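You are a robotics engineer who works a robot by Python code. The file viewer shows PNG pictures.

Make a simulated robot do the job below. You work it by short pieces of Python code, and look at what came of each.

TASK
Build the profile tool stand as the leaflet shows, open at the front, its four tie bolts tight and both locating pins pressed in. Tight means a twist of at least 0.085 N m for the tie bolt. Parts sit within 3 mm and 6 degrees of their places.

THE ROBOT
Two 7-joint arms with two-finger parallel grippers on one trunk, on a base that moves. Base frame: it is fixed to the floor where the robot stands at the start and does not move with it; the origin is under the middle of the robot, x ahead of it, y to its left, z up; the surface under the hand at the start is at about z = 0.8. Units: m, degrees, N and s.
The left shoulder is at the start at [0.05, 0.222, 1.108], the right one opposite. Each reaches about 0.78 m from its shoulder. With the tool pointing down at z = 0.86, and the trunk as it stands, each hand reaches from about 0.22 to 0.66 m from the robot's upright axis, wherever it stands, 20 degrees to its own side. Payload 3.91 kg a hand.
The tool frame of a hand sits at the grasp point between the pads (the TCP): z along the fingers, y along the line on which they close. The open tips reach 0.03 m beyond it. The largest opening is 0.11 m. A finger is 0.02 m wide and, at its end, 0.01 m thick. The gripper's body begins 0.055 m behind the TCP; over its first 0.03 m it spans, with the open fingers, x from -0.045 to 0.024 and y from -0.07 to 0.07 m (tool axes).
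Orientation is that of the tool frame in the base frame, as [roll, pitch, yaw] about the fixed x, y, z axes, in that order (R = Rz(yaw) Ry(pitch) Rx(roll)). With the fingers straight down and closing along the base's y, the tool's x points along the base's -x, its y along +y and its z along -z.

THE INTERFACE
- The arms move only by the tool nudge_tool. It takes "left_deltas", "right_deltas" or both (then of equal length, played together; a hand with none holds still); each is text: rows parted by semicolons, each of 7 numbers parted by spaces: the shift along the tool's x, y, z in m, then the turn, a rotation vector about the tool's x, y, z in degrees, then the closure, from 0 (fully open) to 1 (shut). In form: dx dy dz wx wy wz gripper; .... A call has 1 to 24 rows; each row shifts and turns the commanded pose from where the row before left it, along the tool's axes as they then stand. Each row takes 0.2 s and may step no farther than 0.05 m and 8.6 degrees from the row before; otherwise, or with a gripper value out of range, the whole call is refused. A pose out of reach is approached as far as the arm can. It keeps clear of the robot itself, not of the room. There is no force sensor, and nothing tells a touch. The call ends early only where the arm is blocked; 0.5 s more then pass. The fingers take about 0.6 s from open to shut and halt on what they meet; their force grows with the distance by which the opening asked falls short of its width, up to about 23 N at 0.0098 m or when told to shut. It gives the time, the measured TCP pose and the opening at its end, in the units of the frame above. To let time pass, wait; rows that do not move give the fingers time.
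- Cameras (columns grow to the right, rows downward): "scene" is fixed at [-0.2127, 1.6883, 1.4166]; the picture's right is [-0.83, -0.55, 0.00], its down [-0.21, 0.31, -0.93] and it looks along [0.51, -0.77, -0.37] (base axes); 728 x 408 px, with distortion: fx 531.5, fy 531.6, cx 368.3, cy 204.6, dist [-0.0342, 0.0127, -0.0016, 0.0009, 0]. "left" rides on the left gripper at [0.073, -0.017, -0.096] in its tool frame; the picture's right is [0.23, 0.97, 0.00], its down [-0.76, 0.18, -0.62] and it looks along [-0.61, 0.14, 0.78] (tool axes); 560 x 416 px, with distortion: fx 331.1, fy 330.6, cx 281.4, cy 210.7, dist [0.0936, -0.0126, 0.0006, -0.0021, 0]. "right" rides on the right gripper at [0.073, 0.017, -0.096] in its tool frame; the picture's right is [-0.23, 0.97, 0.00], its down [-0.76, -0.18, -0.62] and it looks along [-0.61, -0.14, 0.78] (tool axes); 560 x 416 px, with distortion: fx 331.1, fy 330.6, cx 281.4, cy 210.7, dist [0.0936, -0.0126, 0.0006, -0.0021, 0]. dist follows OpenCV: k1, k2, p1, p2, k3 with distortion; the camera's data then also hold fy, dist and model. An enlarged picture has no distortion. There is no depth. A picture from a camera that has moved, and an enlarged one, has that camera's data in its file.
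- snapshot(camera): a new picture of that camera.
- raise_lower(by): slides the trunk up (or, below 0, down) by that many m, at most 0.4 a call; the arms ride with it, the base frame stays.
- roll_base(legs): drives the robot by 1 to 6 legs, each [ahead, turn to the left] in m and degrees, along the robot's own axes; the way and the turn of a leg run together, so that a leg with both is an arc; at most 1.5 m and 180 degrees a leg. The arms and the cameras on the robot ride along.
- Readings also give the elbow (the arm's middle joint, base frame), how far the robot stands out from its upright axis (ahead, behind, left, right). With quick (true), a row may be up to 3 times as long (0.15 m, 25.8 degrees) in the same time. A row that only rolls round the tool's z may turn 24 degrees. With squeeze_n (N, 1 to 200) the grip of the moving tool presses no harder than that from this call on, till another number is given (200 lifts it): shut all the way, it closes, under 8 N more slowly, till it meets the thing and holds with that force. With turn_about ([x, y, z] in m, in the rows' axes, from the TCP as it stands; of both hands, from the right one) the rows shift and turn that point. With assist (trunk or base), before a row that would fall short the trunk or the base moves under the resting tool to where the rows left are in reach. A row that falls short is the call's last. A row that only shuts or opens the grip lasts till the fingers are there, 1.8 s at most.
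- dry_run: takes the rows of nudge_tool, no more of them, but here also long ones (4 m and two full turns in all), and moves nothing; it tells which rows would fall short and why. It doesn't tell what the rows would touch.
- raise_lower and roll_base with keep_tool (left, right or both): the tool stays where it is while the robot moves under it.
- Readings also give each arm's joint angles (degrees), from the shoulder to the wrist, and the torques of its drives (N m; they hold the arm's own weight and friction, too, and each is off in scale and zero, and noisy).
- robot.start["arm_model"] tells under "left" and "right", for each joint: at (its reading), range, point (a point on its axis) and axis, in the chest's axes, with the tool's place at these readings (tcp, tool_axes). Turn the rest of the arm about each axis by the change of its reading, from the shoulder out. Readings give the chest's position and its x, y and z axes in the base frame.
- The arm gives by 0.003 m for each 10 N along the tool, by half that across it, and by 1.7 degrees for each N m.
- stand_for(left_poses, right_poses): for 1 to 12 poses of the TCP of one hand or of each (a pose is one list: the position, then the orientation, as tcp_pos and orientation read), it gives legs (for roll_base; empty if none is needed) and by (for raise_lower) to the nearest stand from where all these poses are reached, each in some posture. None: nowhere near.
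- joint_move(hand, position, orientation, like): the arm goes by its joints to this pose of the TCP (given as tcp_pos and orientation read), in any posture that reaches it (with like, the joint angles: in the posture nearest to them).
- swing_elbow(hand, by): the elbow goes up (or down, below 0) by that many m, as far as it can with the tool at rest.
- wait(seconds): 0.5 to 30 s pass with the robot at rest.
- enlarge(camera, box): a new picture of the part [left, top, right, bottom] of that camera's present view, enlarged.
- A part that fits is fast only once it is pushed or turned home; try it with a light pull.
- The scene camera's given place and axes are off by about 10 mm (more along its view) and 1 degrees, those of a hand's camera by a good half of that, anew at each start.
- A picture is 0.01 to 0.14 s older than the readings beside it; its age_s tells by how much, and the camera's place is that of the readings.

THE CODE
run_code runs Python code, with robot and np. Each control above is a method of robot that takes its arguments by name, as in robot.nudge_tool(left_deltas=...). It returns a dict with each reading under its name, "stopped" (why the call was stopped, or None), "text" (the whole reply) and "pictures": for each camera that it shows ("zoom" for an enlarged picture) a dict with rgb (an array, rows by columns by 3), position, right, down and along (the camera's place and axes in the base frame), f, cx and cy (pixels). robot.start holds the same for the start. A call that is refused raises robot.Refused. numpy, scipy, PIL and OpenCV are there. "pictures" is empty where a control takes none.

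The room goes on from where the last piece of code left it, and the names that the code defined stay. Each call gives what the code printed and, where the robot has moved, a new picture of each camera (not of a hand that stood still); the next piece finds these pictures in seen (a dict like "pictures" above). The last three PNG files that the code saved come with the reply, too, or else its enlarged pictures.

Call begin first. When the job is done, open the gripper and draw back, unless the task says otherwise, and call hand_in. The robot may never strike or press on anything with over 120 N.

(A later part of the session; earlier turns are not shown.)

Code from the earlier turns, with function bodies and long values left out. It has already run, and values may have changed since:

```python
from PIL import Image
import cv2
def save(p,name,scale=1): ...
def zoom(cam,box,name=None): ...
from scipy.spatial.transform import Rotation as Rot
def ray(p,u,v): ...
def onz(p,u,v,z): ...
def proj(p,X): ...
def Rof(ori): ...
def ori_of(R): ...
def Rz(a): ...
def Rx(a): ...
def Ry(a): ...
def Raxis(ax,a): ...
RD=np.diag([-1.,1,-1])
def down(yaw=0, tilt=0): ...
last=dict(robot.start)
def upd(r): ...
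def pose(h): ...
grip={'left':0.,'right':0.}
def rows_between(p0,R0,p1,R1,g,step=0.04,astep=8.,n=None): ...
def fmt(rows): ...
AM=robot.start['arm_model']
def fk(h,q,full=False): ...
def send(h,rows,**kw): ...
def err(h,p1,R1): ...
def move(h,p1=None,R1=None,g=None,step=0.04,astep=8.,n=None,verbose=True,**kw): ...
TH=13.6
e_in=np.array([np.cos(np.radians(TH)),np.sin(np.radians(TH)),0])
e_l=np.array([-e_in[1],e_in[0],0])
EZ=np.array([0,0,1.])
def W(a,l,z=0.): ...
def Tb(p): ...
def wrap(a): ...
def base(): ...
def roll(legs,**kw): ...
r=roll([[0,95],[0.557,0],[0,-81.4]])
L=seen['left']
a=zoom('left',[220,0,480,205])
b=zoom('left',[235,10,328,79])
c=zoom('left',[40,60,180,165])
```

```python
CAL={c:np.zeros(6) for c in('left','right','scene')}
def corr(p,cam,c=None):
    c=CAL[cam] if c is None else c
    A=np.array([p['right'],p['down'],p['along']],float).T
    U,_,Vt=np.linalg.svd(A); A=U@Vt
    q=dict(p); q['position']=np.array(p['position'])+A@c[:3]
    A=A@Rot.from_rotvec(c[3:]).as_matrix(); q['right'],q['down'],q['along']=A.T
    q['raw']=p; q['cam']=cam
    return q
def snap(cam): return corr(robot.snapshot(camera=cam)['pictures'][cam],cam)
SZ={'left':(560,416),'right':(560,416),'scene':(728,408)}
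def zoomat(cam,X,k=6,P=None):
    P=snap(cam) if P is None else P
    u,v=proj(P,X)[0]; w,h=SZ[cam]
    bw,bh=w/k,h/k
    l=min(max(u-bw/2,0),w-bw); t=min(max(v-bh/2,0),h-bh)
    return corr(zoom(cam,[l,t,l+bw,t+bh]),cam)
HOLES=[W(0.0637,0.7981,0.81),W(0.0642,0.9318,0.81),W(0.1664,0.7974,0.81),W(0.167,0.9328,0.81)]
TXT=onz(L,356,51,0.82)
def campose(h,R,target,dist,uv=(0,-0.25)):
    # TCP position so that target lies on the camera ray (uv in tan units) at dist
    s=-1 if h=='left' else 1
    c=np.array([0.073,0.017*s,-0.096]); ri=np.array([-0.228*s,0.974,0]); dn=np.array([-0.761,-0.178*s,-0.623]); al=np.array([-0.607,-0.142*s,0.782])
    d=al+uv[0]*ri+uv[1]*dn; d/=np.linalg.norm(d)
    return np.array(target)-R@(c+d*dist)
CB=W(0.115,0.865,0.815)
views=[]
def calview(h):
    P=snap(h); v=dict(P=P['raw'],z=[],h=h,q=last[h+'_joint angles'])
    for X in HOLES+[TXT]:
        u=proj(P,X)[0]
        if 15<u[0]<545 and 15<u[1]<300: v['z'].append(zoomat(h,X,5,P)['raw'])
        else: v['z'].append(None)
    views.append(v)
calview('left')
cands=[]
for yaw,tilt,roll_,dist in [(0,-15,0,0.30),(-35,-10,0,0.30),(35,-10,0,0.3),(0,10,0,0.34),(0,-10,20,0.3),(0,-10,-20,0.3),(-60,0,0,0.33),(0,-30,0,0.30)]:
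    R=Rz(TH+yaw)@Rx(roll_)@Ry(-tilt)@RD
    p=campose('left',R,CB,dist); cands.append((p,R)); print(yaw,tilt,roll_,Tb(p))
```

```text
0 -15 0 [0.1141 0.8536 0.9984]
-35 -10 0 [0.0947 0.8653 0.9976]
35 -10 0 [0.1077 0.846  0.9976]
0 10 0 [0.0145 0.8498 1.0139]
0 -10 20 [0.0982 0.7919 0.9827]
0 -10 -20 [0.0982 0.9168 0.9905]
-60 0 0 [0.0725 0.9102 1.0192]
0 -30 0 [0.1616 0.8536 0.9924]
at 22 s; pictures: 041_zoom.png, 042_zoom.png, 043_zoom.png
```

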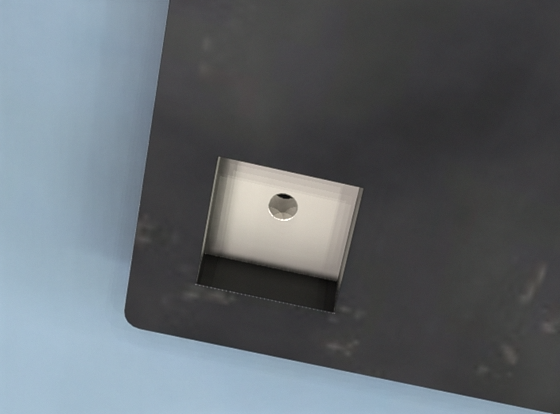

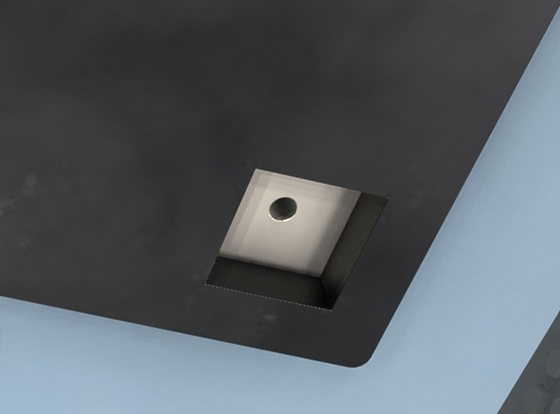

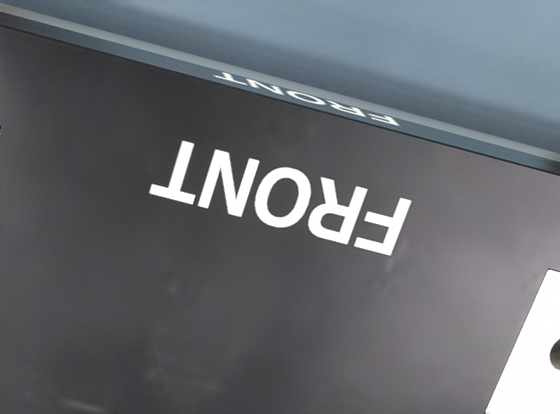

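```python
def dry(h,p1,R1,p0=None):
    p,R=pose(h)
    r=robot.dry_run(**{h+'_deltas':fmt(rows_between(p,R,np.array(p1),R1,grip[h],0.1,20))})
    return r['text']
for yaw,tilt,roll_,dist in [(0,-15,0,0.30),(-35,-10,0,0.30),(-60,0,0,0.33),(0,-10,20,0.33),(35,-10,0,0.3),(0,10,0,0.34),(0,-10,-20,0.31),(0,-30,0,0.31)]:
    R=Rz(TH+yaw)@Rx(roll_)@Ry(-tilt)@RD
    p=campose('left',R,CB,dist)
    t=dry('left',p,R); print(yaw,tilt,roll_,t[:300])
    if 'short' in t and 'no row' not in t.lower() and 'none' not in t.lower(): continue
    move('left',p,R); upd(robot.wait(seconds=0.5)); print(last['left_joint angles']); calview('left')
```

```text
0 -15 0 every row is in reach
left at [0.3127 0.9565 0.9973] err mm [-0.9  2.4 -1.1] deg [-0.28  0.34 -0.35] w 0.11
[-52.5, 142.8, 41.5, 79.9, 130.1, -89.0, 22.5]
-35 -10 0 every row is in reach
left at [0.2924 0.9602 0.9953] err mm [ 0.5 -0.7 -2.3] deg [-0.13 -0.06  0.22] w 0.11
[-48.2, 136.2, 43.4, 93.2, 118.5, -85.3, -2.9]
-60 0 0 every row is in reach
left at [0.2584 0.9956 1.0213] err mm [-1.4 -3.7  2.1] deg [ 0.13 -0.43 -0.3 ] w 0.11
[-41.6, 119.6, 46.5, 100.7, 111.4, -86.6, -30.9]
0 -10 20 every row is in reach
left at [0.308  0.8801 1.0079] err mm [-0.5  3.7 -1.1] deg [-0.11  0.4   0.45] w 0.11
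[-64.6, 146.7, 69.0, 92.0, 107.0, -105.3, 53.5]
35 -10 0 every row is in reach
left at [0.3086 0.9443 0.9977] err mm [-0.5 -0.9  0.1] deg [ 0.37 -0.19  0.28] w 0.11
[-55.7, 132.4, 54.1, 88.6, 121.4, -86.3, 64.8]
0 10 0 every row is in reach
left at [0.2178 0.9263 1.0146] err mm [ 0.2 -0.7  0.7] deg [-0.48 -0.11 -0.29] w 0.11
[-39.4, 110.4, 53.5, 125.0, 102.8, -83.8, 48.7]
0 -10 -20 every row is in reach
left at [0.2834 1.0139 1.0002] err mm [3.1 0.4 0.3] deg [-0.19 -0.13 -0.21] w 0.11
[-54.8, 123.4, 48.9, 78.0, 131.7, -90.0, 8.7]
0 -30 0 left hand would fall short: row 2 (row 2: joint 1, 2 at its end (1 is at the shoulder); short by 0.026 m and 8.0 degrees; another posture of the arm reaches the last pose; with assist the robot looks for a place from which the rows are in reach)
at 36 s; pictures: scene, left, 103_zoom.png, 104_zoom.png, 105_zoom.png
```

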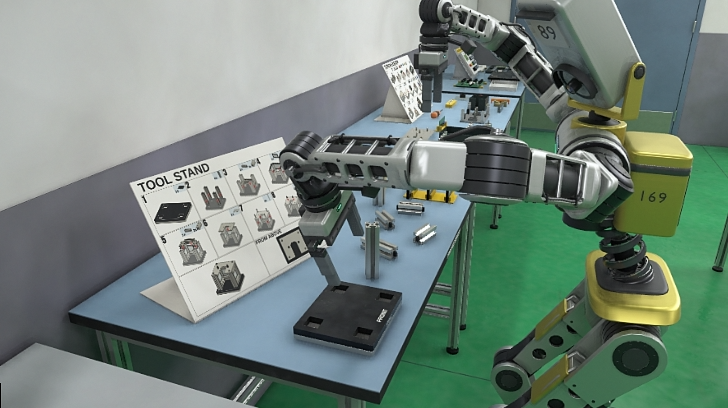

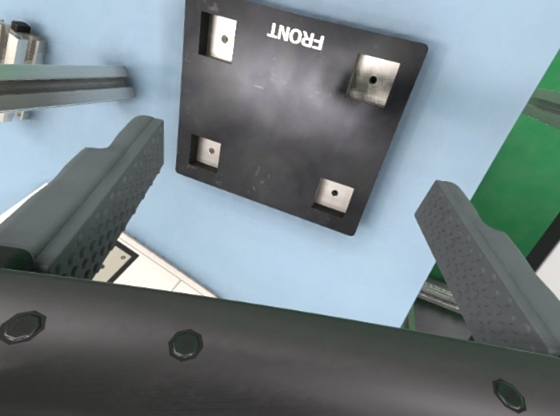

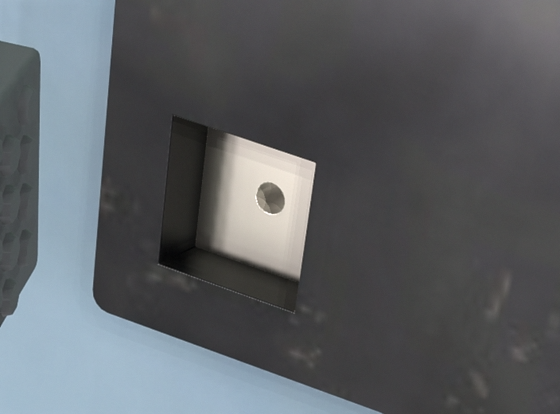

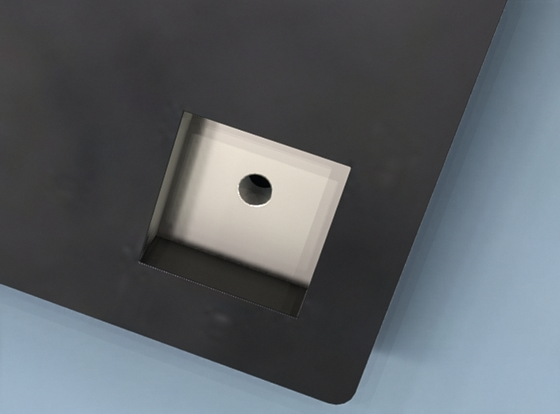

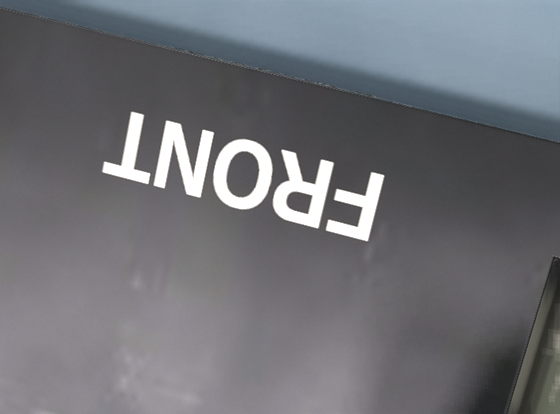

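```python
from scipy.optimize import least_squares
from scipy import ndimage as ndi
def rect(p,C,half=0.02,res=1e-4,ex=None,ey=None,halfy=None):
    # top view: image right = ex (default table right), image down = ey (default toward robot)
    ex=-e_l if ex is None else ex; ey=-e_in if ey is None else ey
    n=int(round(half/res)); m=n if halfy is None else int(round(halfy/res))
    gx,gy=np.meshgrid(np.arange(-n,n+1)*res,np.arange(-m,m+1)*res)
    X=np.array(C)+gx[...,None]*ex+gy[...,None]*ey
    uv=proj(p,X.reshape(-1,3)).reshape(2*m+1,2*n+1,2).astype(np.float32)
    im=cv2.remap(np.asarray(p['rgb']).astype(np.uint8),uv[...,0],uv[...,1],cv2.INTER_CUBIC)
    return im,(lambda u,v: np.array(C)+(u-n)*res*ex+(v-m)*res*ey)
def findcircle(im,radii,search):
    g=ndi.gaussian_filter(np.log(im.astype(float).mean(2)+20),1.2)
    gy,gx=np.gradient(g); n=im.shape[0]//2
    th=np.linspace(0,2*np.pi,48,endpoint=False); best=(-1,)
    def sc(cu,cv,r):
        uu=cu[...,None]+r*np.cos(th); vv=cv[...,None]+r*np.sin(th)
        s=ndi.map_coordinates(gx,[vv,uu],order=1)*np.cos(th)+ndi.map_coordinates(gy,[vv,uu],order=1)*np.sin(th)
        return (np.sign(s)*np.sqrt(np.abs(s))).mean(-1)
    cu,cv=np.meshgrid(np.arange(n-search,n+search+1,1.5),np.arange(n-search,n+search+1,1.5))
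    for r in radii:
        s=sc(cu,cv,r); i=np.unravel_index(s.argmax(),s.shape)
        if s[i]>best[0]: best=(s[i],cu[i],cv[i],r)
    _,u0,v0,r0=best
    cu,cv=np.meshgrid(u0+np.arange(-2,2.1,.25),v0+np.arange(-2,2.1,.25))
    for r in r0+np.arange(-2,2.1,.5):
        s=sc(cu,cv,r); i=np.unravel_index(s.argmax(),s.shape)
        if s[i]>best[0]: best=(s[i],cu[i],cv[i],r)
    return best
def montage(ims,cols,name,scale=1):
    h=max(i.shape[0] for i in ims); w=max(i.shape[1] for i in ims); rows=-(-len(ims)//cols)
    M=np.zeros((rows*h,cols*w,3),np.uint8)
    for k,i in enumerate(ims): M[k//cols*h:k//cols*h+i.shape[0],k%cols*w:k%cols*w+i.shape[1]]=i
    if scale!=1: M=cv2.resize(M,None,fx=scale,fy=scale,interpolation=cv2.INTER_AREA if scale<1 else cv2.INTER_CUBIC)
    Image.fromarray(M).save(name)
def detect_holes(vs):
    obs=[];ims=[]
    for vi,v in enumerate(vs):
        for k in range(4):
            z=v['z'][k]
            if z is None: ims.append(np.zeros((201,201,3),np.uint8)); continue
            zc=corr(z,v['h'])
            im,back=rect(zc,HOLES[k],0.015,1.5e-4)
            s,u,w_,r=findcircle(im,[17,19,21,23],60)
            uv=proj(zc,back(u,w_))[0]; obs.append((vi,k,uv,s,r))
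            im=im.copy(); cv2.circle(im,(int(u*16),int(w_*16)),int(r*16),(255,0,0),1,cv2.LINE_AA,4); cv2.putText(im,'%d %d %.2f'%(vi,k,s),(2,12),0,.45,(0,255,0)); ims.append(im)
    return obs,ims
obs,ims=detect_holes(views); montage(ims,8,'a.png')
```

```text
at 36 s; pictures: a.png
```

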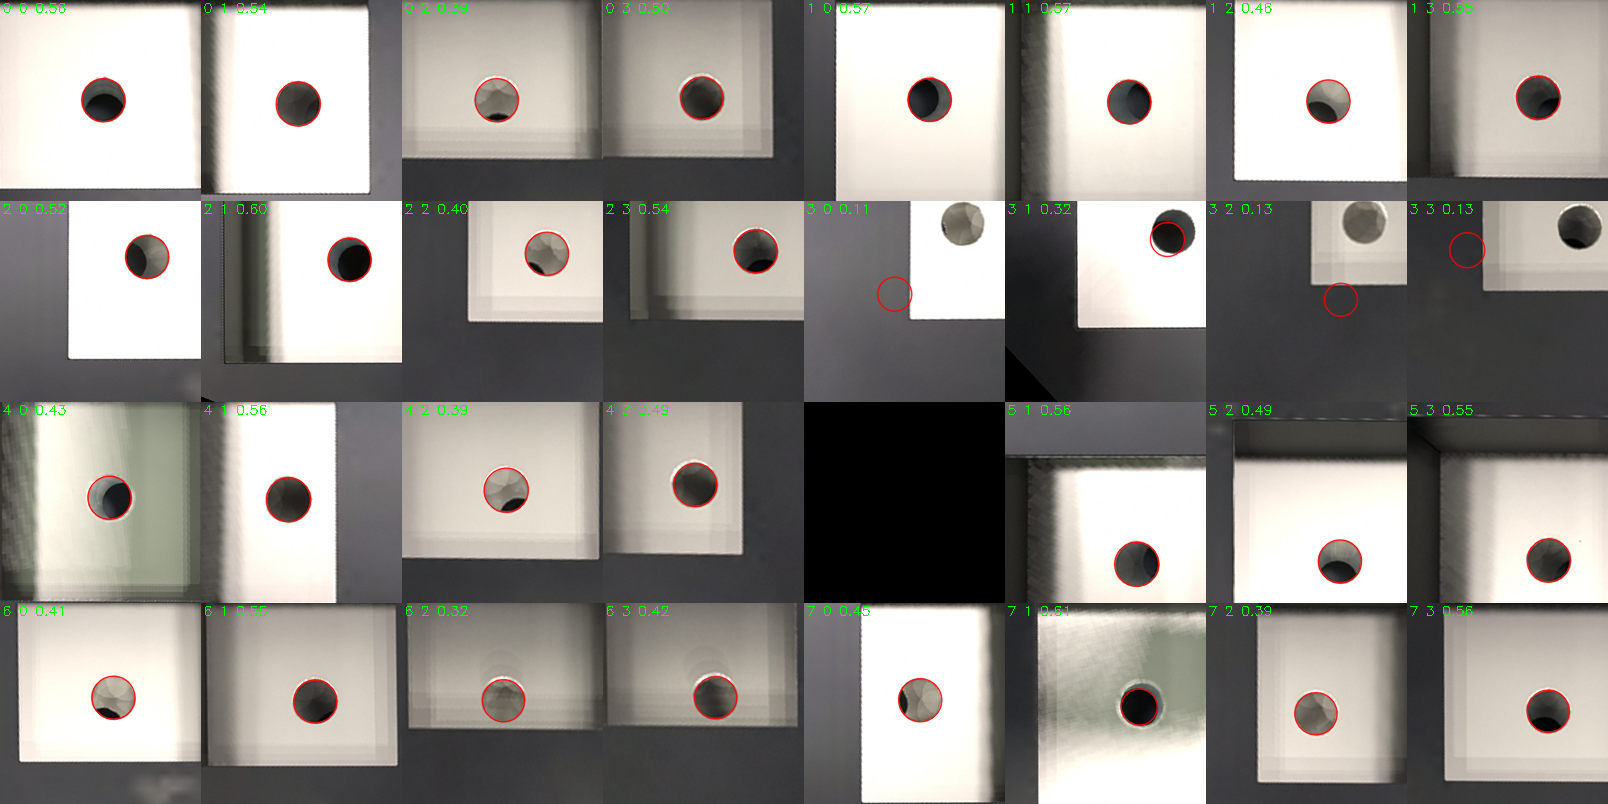

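```python
def fitcal(vs,obs,h,freeholes=True):
    def res(x):
        H=x[6:].reshape(4,3) if freeholes else np.array(HOLES); out=[]
        for vi,k,uv,s,r in obs:
            zc=corr(vs[vi]['z'][k],h,x[:6]); o,d=ray(zc,*uv)
            e=(H[k]-o)-d*((H[k]-o)@d); out+= [e@zc['right'],e@zc['down']]
        return np.array(out)*1000
    x0=np.r_[CAL[h],np.ravel(HOLES)] if freeholes else CAL[h].copy()
    s=least_squares(res,x0,loss='soft_l1',f_scale=0.3,x_scale=1e-3)
    return s
for it in range(2):
    ob=[o for o in obs if o[3]>0.35 or it>0]
    s=fitcal(views,ob,'left'); CAL['left']=s.x[:6]; HOLES=list(s.x[6:].reshape(4,3))
    print(s.x[:3]*1000,np.degrees(s.x[3:6])); print(np.array([Tb(H) for H in HOLES])); print('rms',np.sqrt((s.fun**2).mean()))
    if it==0: obs,ims=detect_holes(views)
for o,e in zip(ob,s.fun.reshape(-1,2)): print(o[0],o[1],round(o[4]*.15,2),e.round(2))
J=s.jac; print('sd',np.sqrt(np.diag(np.linalg.inv(J.T@J)))*np.sqrt((s.fun**2).mean())*1000)
```

```text
[ 1.3755 -1.1666  1.9321] [ 0.595  -2.5237 -0.4135]
[[0.062  0.7838 0.8146]
 [0.0637 0.9145 0.8121]
 [0.1625 0.7823 0.8149]
 [0.1643 0.913  0.8121]]
rms 0.35010082395658354
[ 1.5588 -2.8605  1.2506] [ 0.0812 -2.336  -0.9354]
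[[0.0636 0.7839 0.8139]
 [0.0639 0.9147 0.812 ]
 [0.1644 0.7833 0.8143]
 [0.1647 0.9143 0.8126]]
rms 0.5044869231915816
0 0 3.15 [-0.15  0.14]
0 1 3.15 [ 0.21 -0.18]
0 2 3.15 [-0.02  0.06]
0 3 3.08 [ 0.24 -0.11]
1 0 3.22 [ 0.5  -0.08]
1 1 3.15 [ 0.3  -0.07]
1 2 3.15 [ 0.34 -0.41]
1 3 3.15 [ 0.03 -0.2 ]
2 0 3.22 [ 1.22 -0.33]
2 1 3.15 [0.5 0. ]
2 2 3.15 [ 0.8  -0.28]
2 3 3.08 [0.55 0.06]
3 0 3.22 [-0.05  0.6 ]
3 1 3.15 [-0.54  0.51]
3 2 3.08 [-0.09  1.46]
3 3 3.08 [-0.04  1.19]
4 0 3.08 [-0.38 -0.07]
4 1 3.15 [-0.1  -0.58]
4 2 3.15 [-0.38 -0.22]
4 3 3.08 [-0.11 -0.48]
5 1 3.15 [-0.77  0.98]
5 2 3.15 [-0.65  1.24]
5 3 3.15 [-0.8   0.43]
6 0 3.22 [-0.58  0.54]
6 1 3.08 [-0.3 -0. ]
6 2 3.15 [-0.19  0.36]
6 3 3.08 [-0.03 -0.  ]
7 0 3.22 [ 0.53 -0.69]
7 1 2.7 [0.12 0.03]
7 2 3.22 [ 0.24 -0.73]
7 3 3.08 [ 0.06 -0.17]
sd [2.5915 2.8153 3.0988 9.1753 8.8509 9.8968 1.2067 1.0101 1.5498 0.9292 1.1353 1.0031 0.9976 1.2112 1.364  0.9797 0.8948 1.1163]
at 36 s; pictures: none, as the robot has not moved
```

```python
def hole_xy(h,k,P=None,kk=6):
    z=zoomat(h,HOLES[k],kk,P); im,back=rect(z,HOLES[k],0.012,1.5e-4); s,u,v,r=findcircle(im,[21],45); return back(u,v)
move('left',W(0.08,0.84,1.0),down(TH,0))
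for i,d in enumerate([[0,0,0],[0,0,0],[.5,0,0],[.5,0,0],[.5,0,0],[.5,0,0],[0,.5,0],[0,.5,0],[0,.5,0],[0,.5,0],[0,0,-.5],[0,0,-.5],[0,0,-.5],[0,0,-.5]]):
    send('left',[list(np.array(d)/1000)+[0,0,0,0]]); upd(robot.wait(seconds=0.5))
    P=snap('left')
    print(d,(Tb(pose('left')[0])*1000).round(1),(Tb(P['position'])*1000).round(1),last['left_orientation'],[(Tb(hole_xy('left',k,P))[:2]*1000).round(2) for k in (0,3)])
Image.fromarray(P['rgb']).save('a.png')
```

```text
left at [0.2828 0.9331 0.9979] err mm [-0.8  0.3 -2.1] deg [-0.1  -0.02  0.4 ] w 0.11
[0, 0, 0] [ 79.3 840.5 998. ] [   4.8  826.4 1091.3] [-179.6, -0.2, -166.1] [array([ 63.7, 785.5]), array([165.29, 915.56])]
[0, 0, 0] [ 79.3 840.5 997.9] [   4.7  826.4 1091.3] [-179.6, -0.2, -166.1] [array([ 63.63, 785.46]), array([165.26, 915.56])]
[0.5, 0, 0] [ 79.3 840.5 997.9] [   4.8  826.4 1091.3] [-179.6, -0.2, -166.1] [array([ 63.7, 785.5]), array([165.29, 915.56])]
[0.5, 0, 0] [ 76.5 840.9 999.6] [   2.8  824.8 1092.4] [-179.6, -0.2, -166.1] [array([ 62.32, 784.3 ]), array([163.87, 914.29])]
[0.5, 0, 0] [ 76.6 840.9 999.5] [   2.8  824.9 1092.3] [-179.6, -0.2, -166.1] [array([ 62.28, 784.37]), array([163.87, 914.32])]
[0.5, 0, 0] [ 76.6 840.9 999.5] [   2.8  824.8 1092.4] [-179.6, -0.2, -166.1] [array([ 62.28, 784.3 ]), array([163.87, 914.29])]
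[0, 0.5, 0] [  75.9  840.5 1000.2] [   1.1  825.1 1092.1] [-179.6, -0.2, -166.1] [array([ 62.09, 783.85]), array([163.49, 913.84])]
[0, 0.5, 0] [ 75.1 842.8 999.4] [   2.2  826.3 1092.3] [-179.6, -0.2, -166.1] [array([ 62.05, 784.9 ]), array([163.57, 914.89])]
[0, 0.5, 0] [ 75.1 842.8 999.5] [   2.2  826.3 1092.4] [-179.6, -0.2, -166.1] [array([ 62.09, 784.82]), array([163.61, 914.92])]
[0, 0.5, 0] [ 75.9 842.  999.7] [   2.9  826.8 1093.4] [-179.6, -0.2, -166.1] [array([ 63.33, 784.07]), array([165.33, 914.55])]
[0, 0, -0.5] [  76.   842.8 1000.5] [   3.   827.3 1094.1] [-179.6, -0.2, -166.1] [array([ 63.22, 784.15]), array([165.18, 914.25])]
[0, 0, -0.5] [  76.6  843.7 1000.6] [   2.7  827.7 1094.2] [-179.6, -0.2, -166.1] [array([ 62.02, 784.63]), array([163.76, 915.04])]
[0, 0, -0.5] [  76.6  843.7 1000.6] [   2.7  827.7 1094.2] [-179.6, -0.2, -166.1] [array([ 62.05, 784.63]), array([163.76, 915.04])]
[0, 0, -0.5] [  76.1  843.3 1002.8] [   3.5  827.3 1095.6] [-179.6, -0.2, -166.1] [array([ 62.99, 784.48]), array([164.81, 914.92])]
at 50 s; pictures: scene, left, a.png
```

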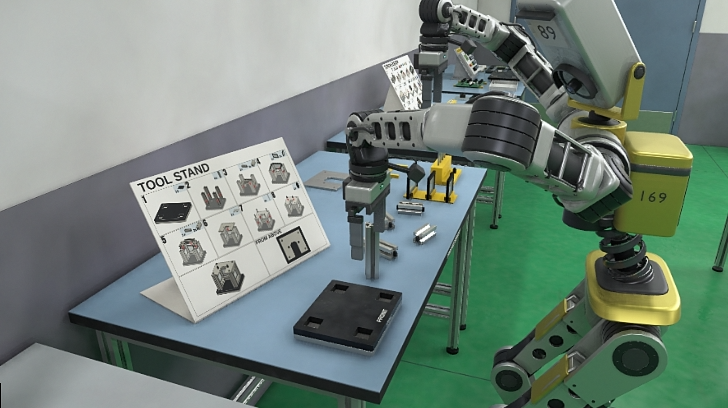

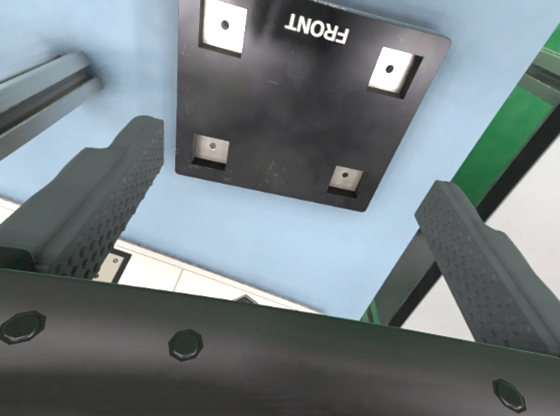

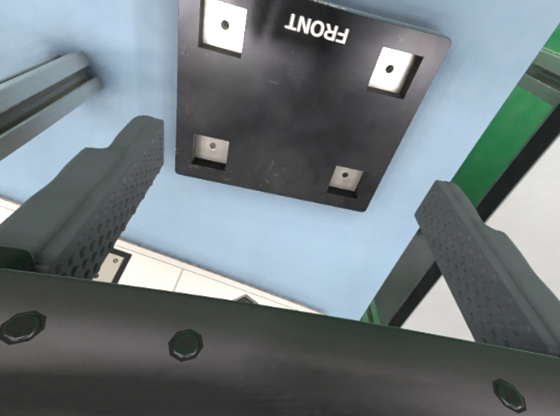

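```python
def chest():
    return np.array(last['chest position'],float),np.array(last['chest axes'],float).T
def margin(h,q):
    rg=np.array(AM[h]['range']); return np.minimum(q-rg[:,0],rg[:,1]-q)
def ik(h,p,R,q0,ch=None,w=1.0):
    c,A=chest() if ch is None else ch
    pl=A.T@(np.array(p)-c); Rl=A.T@R; rg=np.array(AM[h]['range'],float); mid=rg.mean(1); hw=(rg[:,1]-rg[:,0])/2
    def f(q):
        P,T=fk(h,q); return np.r_[(P-pl)*1000,np.degrees(Rot.from_matrix(T@Rl.T).as_rotvec())*3,w*np.exp(-margin(h,q)/15.)]
    s=least_squares(f,np.clip(q0,rg[:,0]+1,rg[:,1]-1),bounds=(rg[:,0],rg[:,1]),max_nfev=60)
    return s.x,np.linalg.norm(s.fun[:6])
def chest_at(a,l,hd,z): return W(a,l,z),Rz(TH+hd)
QL=np.array([90,40,90,90,60,90,0.])
for q0 in ([90,40,90,90,60,90,0],[90,40,90,90,-60,-90,0],[90,40,-90,90,60,90,0],[90,40,-90,90,-60,-90,0],[90,40,-90,90,100,-90,0],[90,40,-90,90,-100,90,0]):
  for dz in (0,0.12):
    c,A=chest(); q,e=ik('left',W(0.11,0.85,0.95),down(TH),np.array(q0,float),(c+[0,0,dz],A)); print(q0,dz,q.round(0),round(e,2),margin('left',q).min().round(0),'elbow',fk('left',q,True)[2][3])
```

```text
[90, 40, 90, 90, 60, 90, 0] 0 [132. -23. 144.  98.  50.  58. 134.] 0.02 0.0 elbow [0.2697 0.1185 0.173 ]
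[90, 40, 90, 90, 60, 90, 0] 0.12 [114. -22. 143.  95.  65.  48. 126.] 0.02 1.0 elbow [0.3124 0.1203 0.0986]
[90, 40, 90, 90, -60, -90, 0] 0 [ 131.  -23.  144.   98. -130.  -58.  -46.] 0.02 0.0 elbow [0.2698 0.1184 0.1729]
[90, 40, 90, 90, -60, -90, 0] 0.12 [ 114.  -22.  143.   95. -115.  -48.  -54.] 0.02 1.0 elbow [0.3124 0.1203 0.0986]
[90, 40, -90, 90, 60, 90, 0] 0 [ 105.   55. -104.   98.  -82.   87. -141.] 0.02 28.0 elbow [0.2302 0.4559 0.0434]
[90, 40, -90, 90, 60, 90, 0] 0.12 [  87.   54. -102.   95.  -93.   75. -140.] 0.0 32.0 elbow [ 0.2393  0.4523 -0.0148]
[90, 40, -90, 90, -60, -90, 0] 0 [ 95.  56. -91.  98.  93. -93.  40.] 0.01 22.0 elbow [0.2319 0.4581 0.0154]
[90, 40, -90, 90, -60, -90, 0] 0.12 [ 69.  54. -78.  95.  78. -86.  39.] 0.0 29.0 elbow [ 0.2286  0.4524 -0.0638]
[90, 40, -90, 90, 100, -90, 0] 0 [ 109.   55. -110.   98.  100.  -84.   39.] 0.0 31.0 elbow [0.2296 0.4538 0.0555]
[90, 40, -90, 90, 100, -90, 0] 0.12 [  86.   54. -102.   95.   86.  -76.   40.] 0.0 39.0 elbow [ 0.2388  0.4525 -0.0165]
[90, 40, -90, 90, -100, 90, 0] 0 [ 109.   55. -109.   98.  -80.   85. -141.] 0.0 30.0 elbow [0.2297 0.4542 0.0535]
[90, 40, -90, 90, -100, 90, 0] 0.12 [  87.   54. -102.   95.  -93.   75. -140.] 0.0 32.0 elbow [ 0.2393  0.4523 -0.0148]
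at 50 s; pictures: none, as the robot has not moved
```

```python
r=upd(robot.raise_lower(by=0.11)); print(last['chest position'],last['trunk travel left (down, up)'])
move('left',W(0.0,0.88,1.2),down(TH,0))
q,e=ik('left',W(0.0,0.88,1.2),down(TH),np.array([86,54,-102,95,86,-76,40.])); print(q,e)
r=upd(robot.joint_move(hand='left',position=list(W(0.0,0.88,1.2)),orientation=list(ori_of(down(TH))),like=list(q))); print(r['text'])
```

```text
[-0.0592, 0.5553, 1.2172] [-0.46, 0.023]
left at [0.1948 0.952  1.2016] err mm [-1.6 -0.9  1.6] deg [ 0.22 -0.05 -0.3 ] w 0.11
[ 145.6689   67.3066 -120.9801  112.1737  116.2554 -102.4511   40.3938] 0.0031329685487386768
clock: 58.7
left_tcp_pos: [0.1962, 0.9534, 1.2003]
left_orientation: [-180.0, 0.1, -166.6]
left_width: 0.11
left_joint angles: [140.1, 68.3, -114.1, 112.0, 115.1, -104.7, 41.2]
left_joint torques: [6.28, -5.7, 5.11, -1.7, 0.11, 0.08, 0.03]
left_elbow: [-0.0571, 1.0675, 1.3054]
right_tcp_pos: [0.3619, 0.5368, 1.2899]
right_orientation: [-179.7, 0.0, -164.7]
right_width: 0.1098
right_joint angles: [131.2, 31.0, -96.2, 88.0, -54.8, 106.3, -119.8]
right_joint torques: [12.44, -2.52, 5.57, -4.05, 0.22, -0.02, -0.08]
right_elbow: [0.2759, 0.2774, 1.3897]
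trunk travel left (down, up): [-0.46, 0.023]
robot x, y, heading: [-0.0613, 0.5541, 15.5]
stands out: [0.448, 0.293, 0.56, 0.423]
chest position: [-0.0594, 0.5553, 1.2171]
chest axes: [[0.9646, 0.2639, 0.0], [-0.2639, 0.9646, -0.0001], [0.0, 0.0001, 1.0]]
at 59 s; pictures: scene, right, left
```

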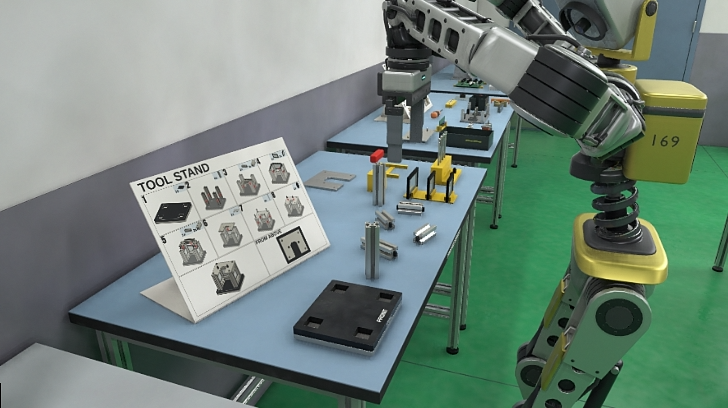

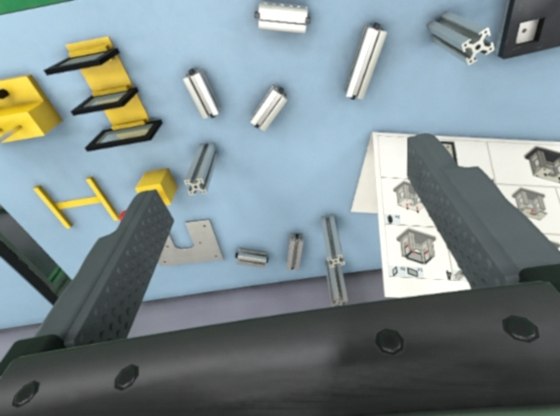

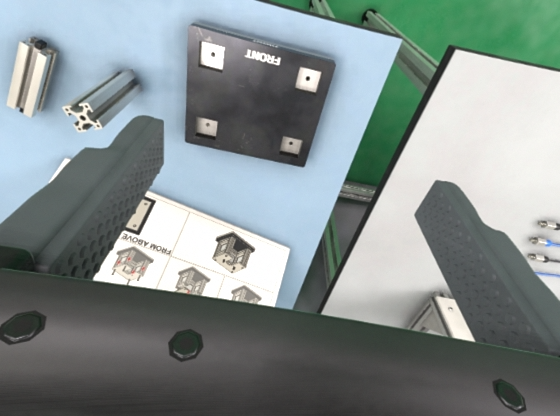

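```python
CB=np.mean(HOLES,0); TXT=W(0.052,0.85,0.826)
def ok(t): return t.startswith('every row is in reach')
def clearpics():
    import glob,os
    save(dict(rgb=np.zeros((8,8,3))),'_.png')
rng=np.random.default_rng(1)
plan=[]
for yaw in np.linspace(-100,80,26):
    for tr in range(200):
        tilt=rng.uniform(-30,15); ro=rng.uniform(-20,20); dist=rng.uniform(0.26,0.36)
        R=Rz(TH+yaw)@Rx(ro)@Ry(-tilt)@RD; p=campose('left',R,CB,dist,(rng.uniform(-.08,.08),rng.uniform(-.3,-.15)))
        t=Tb(p)
        if t[2]<0.995 or t[0]>0.2: continue
        q,e=ik('left',p,R,np.array([86,54,-102,95,86,-76,40.+yaw]))
        if e<0.5 and margin('left',q).min()>15: plan.append((p,R)); break
print(len(plan))
move('left',W(0.06,0.86,1.05),down(TH-50))
for p,R in plan:
    t=dry('left',p,R)
    if not ok(t): print(t[:150]); continue
    move('left',p,R,verbose=False); upd(robot.wait(seconds=0.5)); calview('left')
print(len(views),last['left_joint angles'])
move('left',W(0.06,0.86,1.05),down(TH))
obs,ims=detect_holes(views); montage(ims,16,'a.png',0.5)
```

```text
26
left at [0.2596 0.946  1.0482] err mm [ 0.1 -1.6 -1.8] deg [-0.12  0.34  0.  ] w 0.11
34 [114.9, 37.2, -125.3, 116.5, 88.0, -72.7, 154.2]
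left at [0.261  0.9486 1.0517] err mm [1.5 1.  1.7] deg [-0.29 -0.07 -0.4 ] w 0.11
at 105 s; pictures: scene, left, a.png
```

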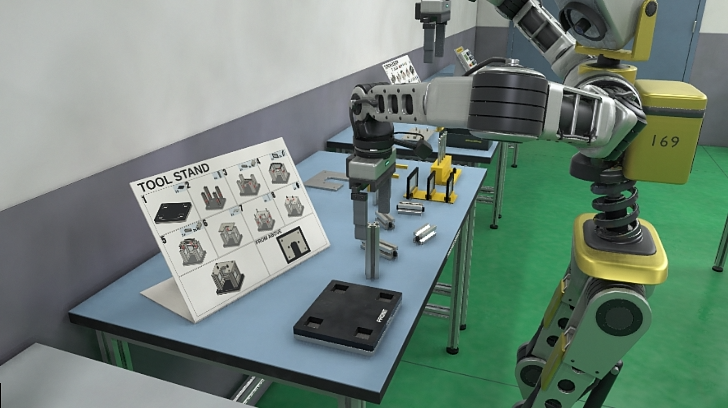

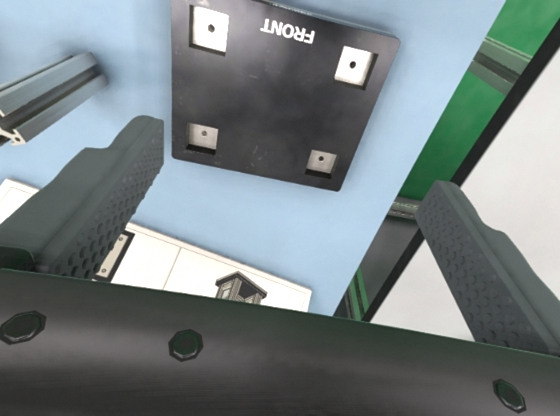

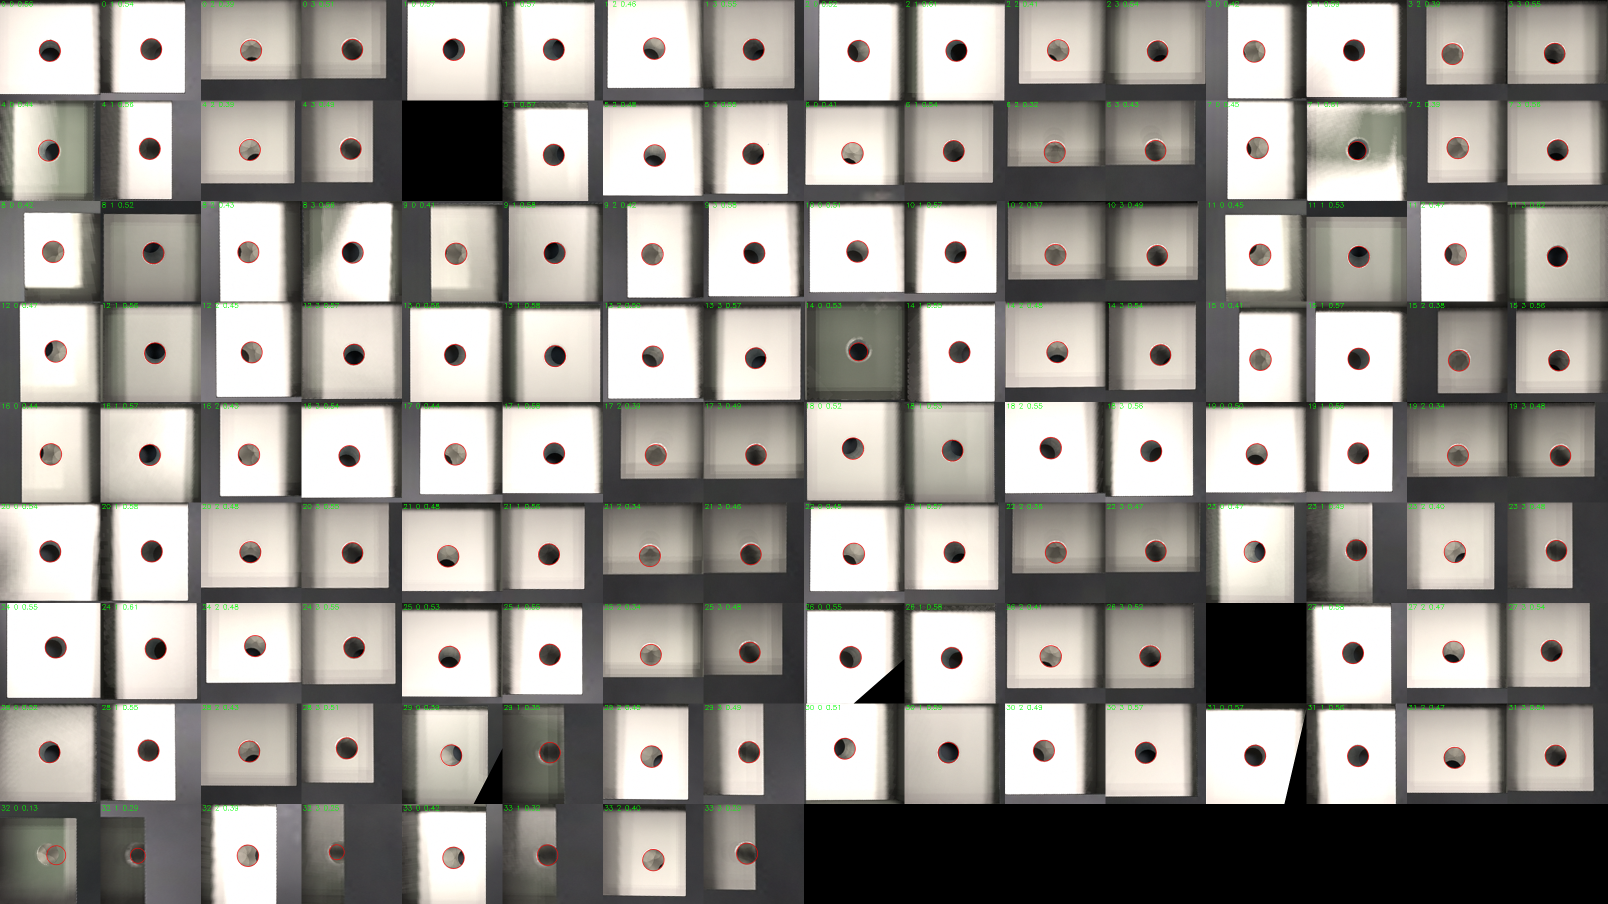

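```python
def plate_holes(c):
    ca,cl,z,yaw,da,dl=c
    R=Rz(yaw); return [W(ca,cl,z)+R@(sa*da/2*e_in+sl*dl/2*e_l) for sa,sl in [(-1,-1),(-1,1),(1,-1),(1,1)]]
def camcoords(z,uv): return np.array([(uv[0]-z['cx'])/z['f'],(uv[1]-z['cy'])/z['f'],1.])
def fitcal2(vs,ob,h,pl0,fixplate=False,sp=0.55e-3,sr=np.radians(0.1),si=0.07e-3,fitf=False):
    nv=len(vs); V=np.array([o[0] for o in ob]); K=np.array([o[1] for o in ob])
    D=np.array([camcoords(vs[o[0]]['z'][o[1]],o[2]) for o in ob])
    Ps=[corr(v['P'],h,np.zeros(6)) for v in vs]
    O=np.array([p['position'] for p in Ps]); A=np.array([np.array([p['right'],p['down'],p['along']]).T for p in Ps])
    def res(x):
        H=np.array(plate_holes(pl0 if fixplate else x[6:12])); n=x[13:].reshape(nv,6); c=x[:6]+n
        o=O+np.einsum('vij,vj->vi',A,c[:,:3]); B=A@Rot.from_rotvec(c[:,3:]).as_matrix()
        X=np.einsum('vji,vj->vi',B[V],H[K]-o[V]); e=(X[:,:2]-D[:,:2]*X[:,2:]*(1+x[12]))/si
        e=np.sign(e)*np.sqrt(2*4*(np.sqrt(1+e**2/4)-1)+1e-18)
        return np.r_[e.ravel(),(n[:,:3]/sp).ravel(),(n[:,3:]/sr).ravel(),x[12]/(0.02 if fitf else 1e-6),(x[6:12]-pl0)*(1e3 if fixplate else 0)]
    s=least_squares(res,np.r_[CAL[h],pl0,0,np.zeros(nv*6)],x_scale='jac')
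    sd=np.sqrt(np.diag(np.linalg.pinv(s.jac.T@s.jac)))
    n=s.x[13:].reshape(nv,6)
    print('t',s.x[:3]*1000,'+-',sd[:3]*1000,'r',np.degrees(s.x[3:6]),'+-',np.degrees(sd[3:6])); print('plate',s.x[6:12].round(5),'+-',sd[6:12],'f',s.x[12],sd[12])
    print('img rms',np.sqrt((s.fun[:2*len(ob)]**2).mean())*si*1000,'view noise',n[:,:3].std(0)*1000,np.degrees(n[:,3:].std(0)))
    return s
ob=[o for o in obs if o[3]>0.36 and o[4]>19.5]
s=fitcal2(views,ob,'left',np.array([0.114,0.849,0.813,0,0.1,0.13]),fitf=True)
s=fitcal2(views,ob,'left',np.array([0.114,0.849,0.813,0,0.1,0.13]))
print((s.x[13:].reshape(-1,6)*[1000,1000,1000,57.3,57.3,57.3]).round(2))
```

```text
t [-4.9337 -2.1661  5.555 ] +- [0.2682 0.4331 1.3973] r [ 0.4788 -1.164  -0.6848] +- [0.0286 0.0565 0.0934]
plate [0.1134 0.8494 0.8128 0.156  0.0996 0.1294] +- [0.0002 0.0002 0.0005 0.1044 0.0004 0.0005] f 0.0001155943459304486 0.0010941052863024901
img rms 0.01847825657949816 view noise [0.3512 0.3458 0.4729] [0.0552 0.0495 0.0368]
t [-4.933  -2.1685  5.5417] +- [0.2682 0.4326 1.3916] r [ 0.4792 -1.1641 -0.6842] +- [0.0284 0.0565 0.0932]
plate [0.1134 0.8494 0.8128 0.1553 0.0995 0.1294] +- [0.0002 0.0002 0.0005 0.1042 0.0004 0.0005] f 9.553390852043813e-11 9.99999583660542e-07
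img rms 0.018495353718703846 view noise [0.3514 0.3461 0.4728] [0.0552 0.0494 0.0368]
[[-0.04 -0.17  0.66  0.    0.   -0.  ]
 [ 0.36 -0.32  0.02  0.04  0.09 -0.01]
 [ 0.5  -0.5   0.27  0.02  0.07 -0.01]
 [-0.65  0.47 -0.5  -0.09 -0.08  0.02]
 [-0.36 -0.27 -0.27  0.04  0.    0.01]
 [ 0.08  0.42  0.68 -0.09  0.03 -0.06]
 [-0.3   0.15 -0.42 -0.02 -0.04  0.04]
 [ 0.6  -0.22 -0.92  0.04  0.03  0.02]
 [-0.34 -0.08 -0.63 -0.02 -0.02 -0.01]
 [-0.39  0.09  0.07  0.01 -0.06 -0.05]
 [-0.15 -0.26  0.93  0.01 -0.05  0.04]
 [ 0.48  0.45 -0.01  0.    0.06 -0.01]
 [ 0.19 -0.24 -0.36  0.03  0.01  0.03]
 [ 0.08  0.32 -0.32 -0.05  0.02 -0.03]
 [-0.03 -0.21  0.06  0.04  0.   -0.  ]
 [ 0.75  0.81  0.09 -0.14  0.08  0.  ]
 [ 0.06  0.41  0.04 -0.07 -0.04 -0.06]
 [ 0.14 -0.06  0.44 -0.07  0.04 -0.03]
 [-0.34 -0.47  0.26  0.08 -0.07  0.04]
 [ 0.05  0.22 -0.6  -0.05  0.    0.08]
 [-0.28  0.   -0.16 -0.02 -0.02 -0.07]
 [-0.73  0.33  0.38 -0.04 -0.11 -0.04]
 [ 0.1  -0.1   0.09  0.01  0.01 -0.01]
 [-0.06 -0.21 -0.28  0.05  0.03  0.02]
 [ 0.74 -0.17  0.56  0.02  0.1   0.1 ]
 [-0.31  0.05  0.17  0.   -0.04 -0.01]
 [-0.13 -0.06  0.85  0.01 -0.04  0.  ]
 [ 0.05 -0.48  0.07  0.08  0.    0.02]
 [ 0.4   0.06  0.39  0.03  0.06 -0.03]
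 [-0.06 -0.11  0.34  0.    0.    0.  ]
 [-0.09 -0.72 -0.26  0.16 -0.01 -0.  ]
 [-0.09  0.68 -1.07 -0.04 -0.01  0.04]
 [ 0.05 -0.13 -0.04  0.02  0.01  0.01]
 [-0.28  0.33 -0.56 -0.01 -0.07 -0.02]]
at 105 s; pictures: none, as the robot has not moved
```

```python
_ph=plate_holes
def plate_holes(c): return _ph(np.r_[c[:4],0.1,0.13])
s=fitcal2(views,ob,'left',np.array([0.114,0.849,0.813,0,0.1,0.13]))
CAL['left']=s.x[:6].copy(); PL=s.x[6:12].copy(); HOLES=plate_holes(PL); CB=np.mean(HOLES,0)
VN=s.x[13:].reshape(-1,6)
def vpic(vi,k): return corr(views[vi]['z'][k],'left',CAL['left']+VN[vi])
# height of plate top from the FRONT text
def textc(vi,z):
    im,back=rect(vpic(vi,4),W(0.052,0.85,z),0.03,1e-4,halfy=0.012); g=im.mean(2); m=(g>(g.max()+np.median(g))/2)
    lab,n=ndi.label(m); sz=ndi.sum(m,lab,range(1,n+1)); m=np.isin(lab,1+np.where(sz>800)[0]); v,u=ndi.center_of_mass(m); return back(u,v),m.sum()
def tri(rays):
    A=np.zeros((3,3));b=np.zeros(3)
    for o,d in rays: M=np.eye(3)-np.outer(d,d); A+=M; b+=M@o
    X=np.linalg.solve(A,b); return X,np.array([np.linalg.norm(np.cross(X-o,d)) for o,d in rays])*1000
rs=[]
for vi in range(len(views)):
    if views[vi]['z'][4] is None: continue
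    X,n=textc(vi,0.826); o=vpic(vi,4)['position']; rs.append((o,(X-o)/np.linalg.norm(X-o)))
X,e=tri(rs); rs=[r for r,x in zip(rs,e) if x<np.median(e)*1.2]; X,e=tri(rs); print(Tb(X),e.round(2))
ZT=X[2]
ims=[]
for vi in (1,11,14,24):
    for k in range(4):
        im,_=rect(vpic(vi,k),HOLES[k]*[1,1,0]+[0,0,ZT],0.02,1e-4); im=im.copy()
        cv2.rectangle(im,(50,50),(350,350),(255,0,0),1); ims.append(im)
montage(ims,4,'a.png',0.8)
```

```text
code20:18: RuntimeWarning: invalid value encountered in sqrt
  sd=np.sqrt(np.diag(np.linalg.pinv(s.jac.T@s.jac)))
t [-5.0039 -1.8227  4.0572] +- [0.2607 0.3079 0.4281] r [ 0.4826 -1.1637 -0.677 ] +- [0.0281 0.0562 0.0922]
plate [     0.1134      0.8494      0.8128      0.1485 300992.9512 215061.5863] +- [0.0002 0.0002 0.0005 0.1032    nan    nan] f 3.919668817658553e-10 9.999995593913067e-07
img rms 0.019040851866663173 view noise [0.3609 0.3452 0.4707] [0.0561 0.0503 0.0369]
[0.0479 0.8499 0.8272] [0.06 0.08 0.02 0.08 0.04 0.13 0.04 0.09 0.09 0.04 0.13 0.04 0.14 0.02 0.02 0.11 0.02 0.07 0.08 0.05 0.01 0.03 0.05]
at 105 s; pictures: a.png
```

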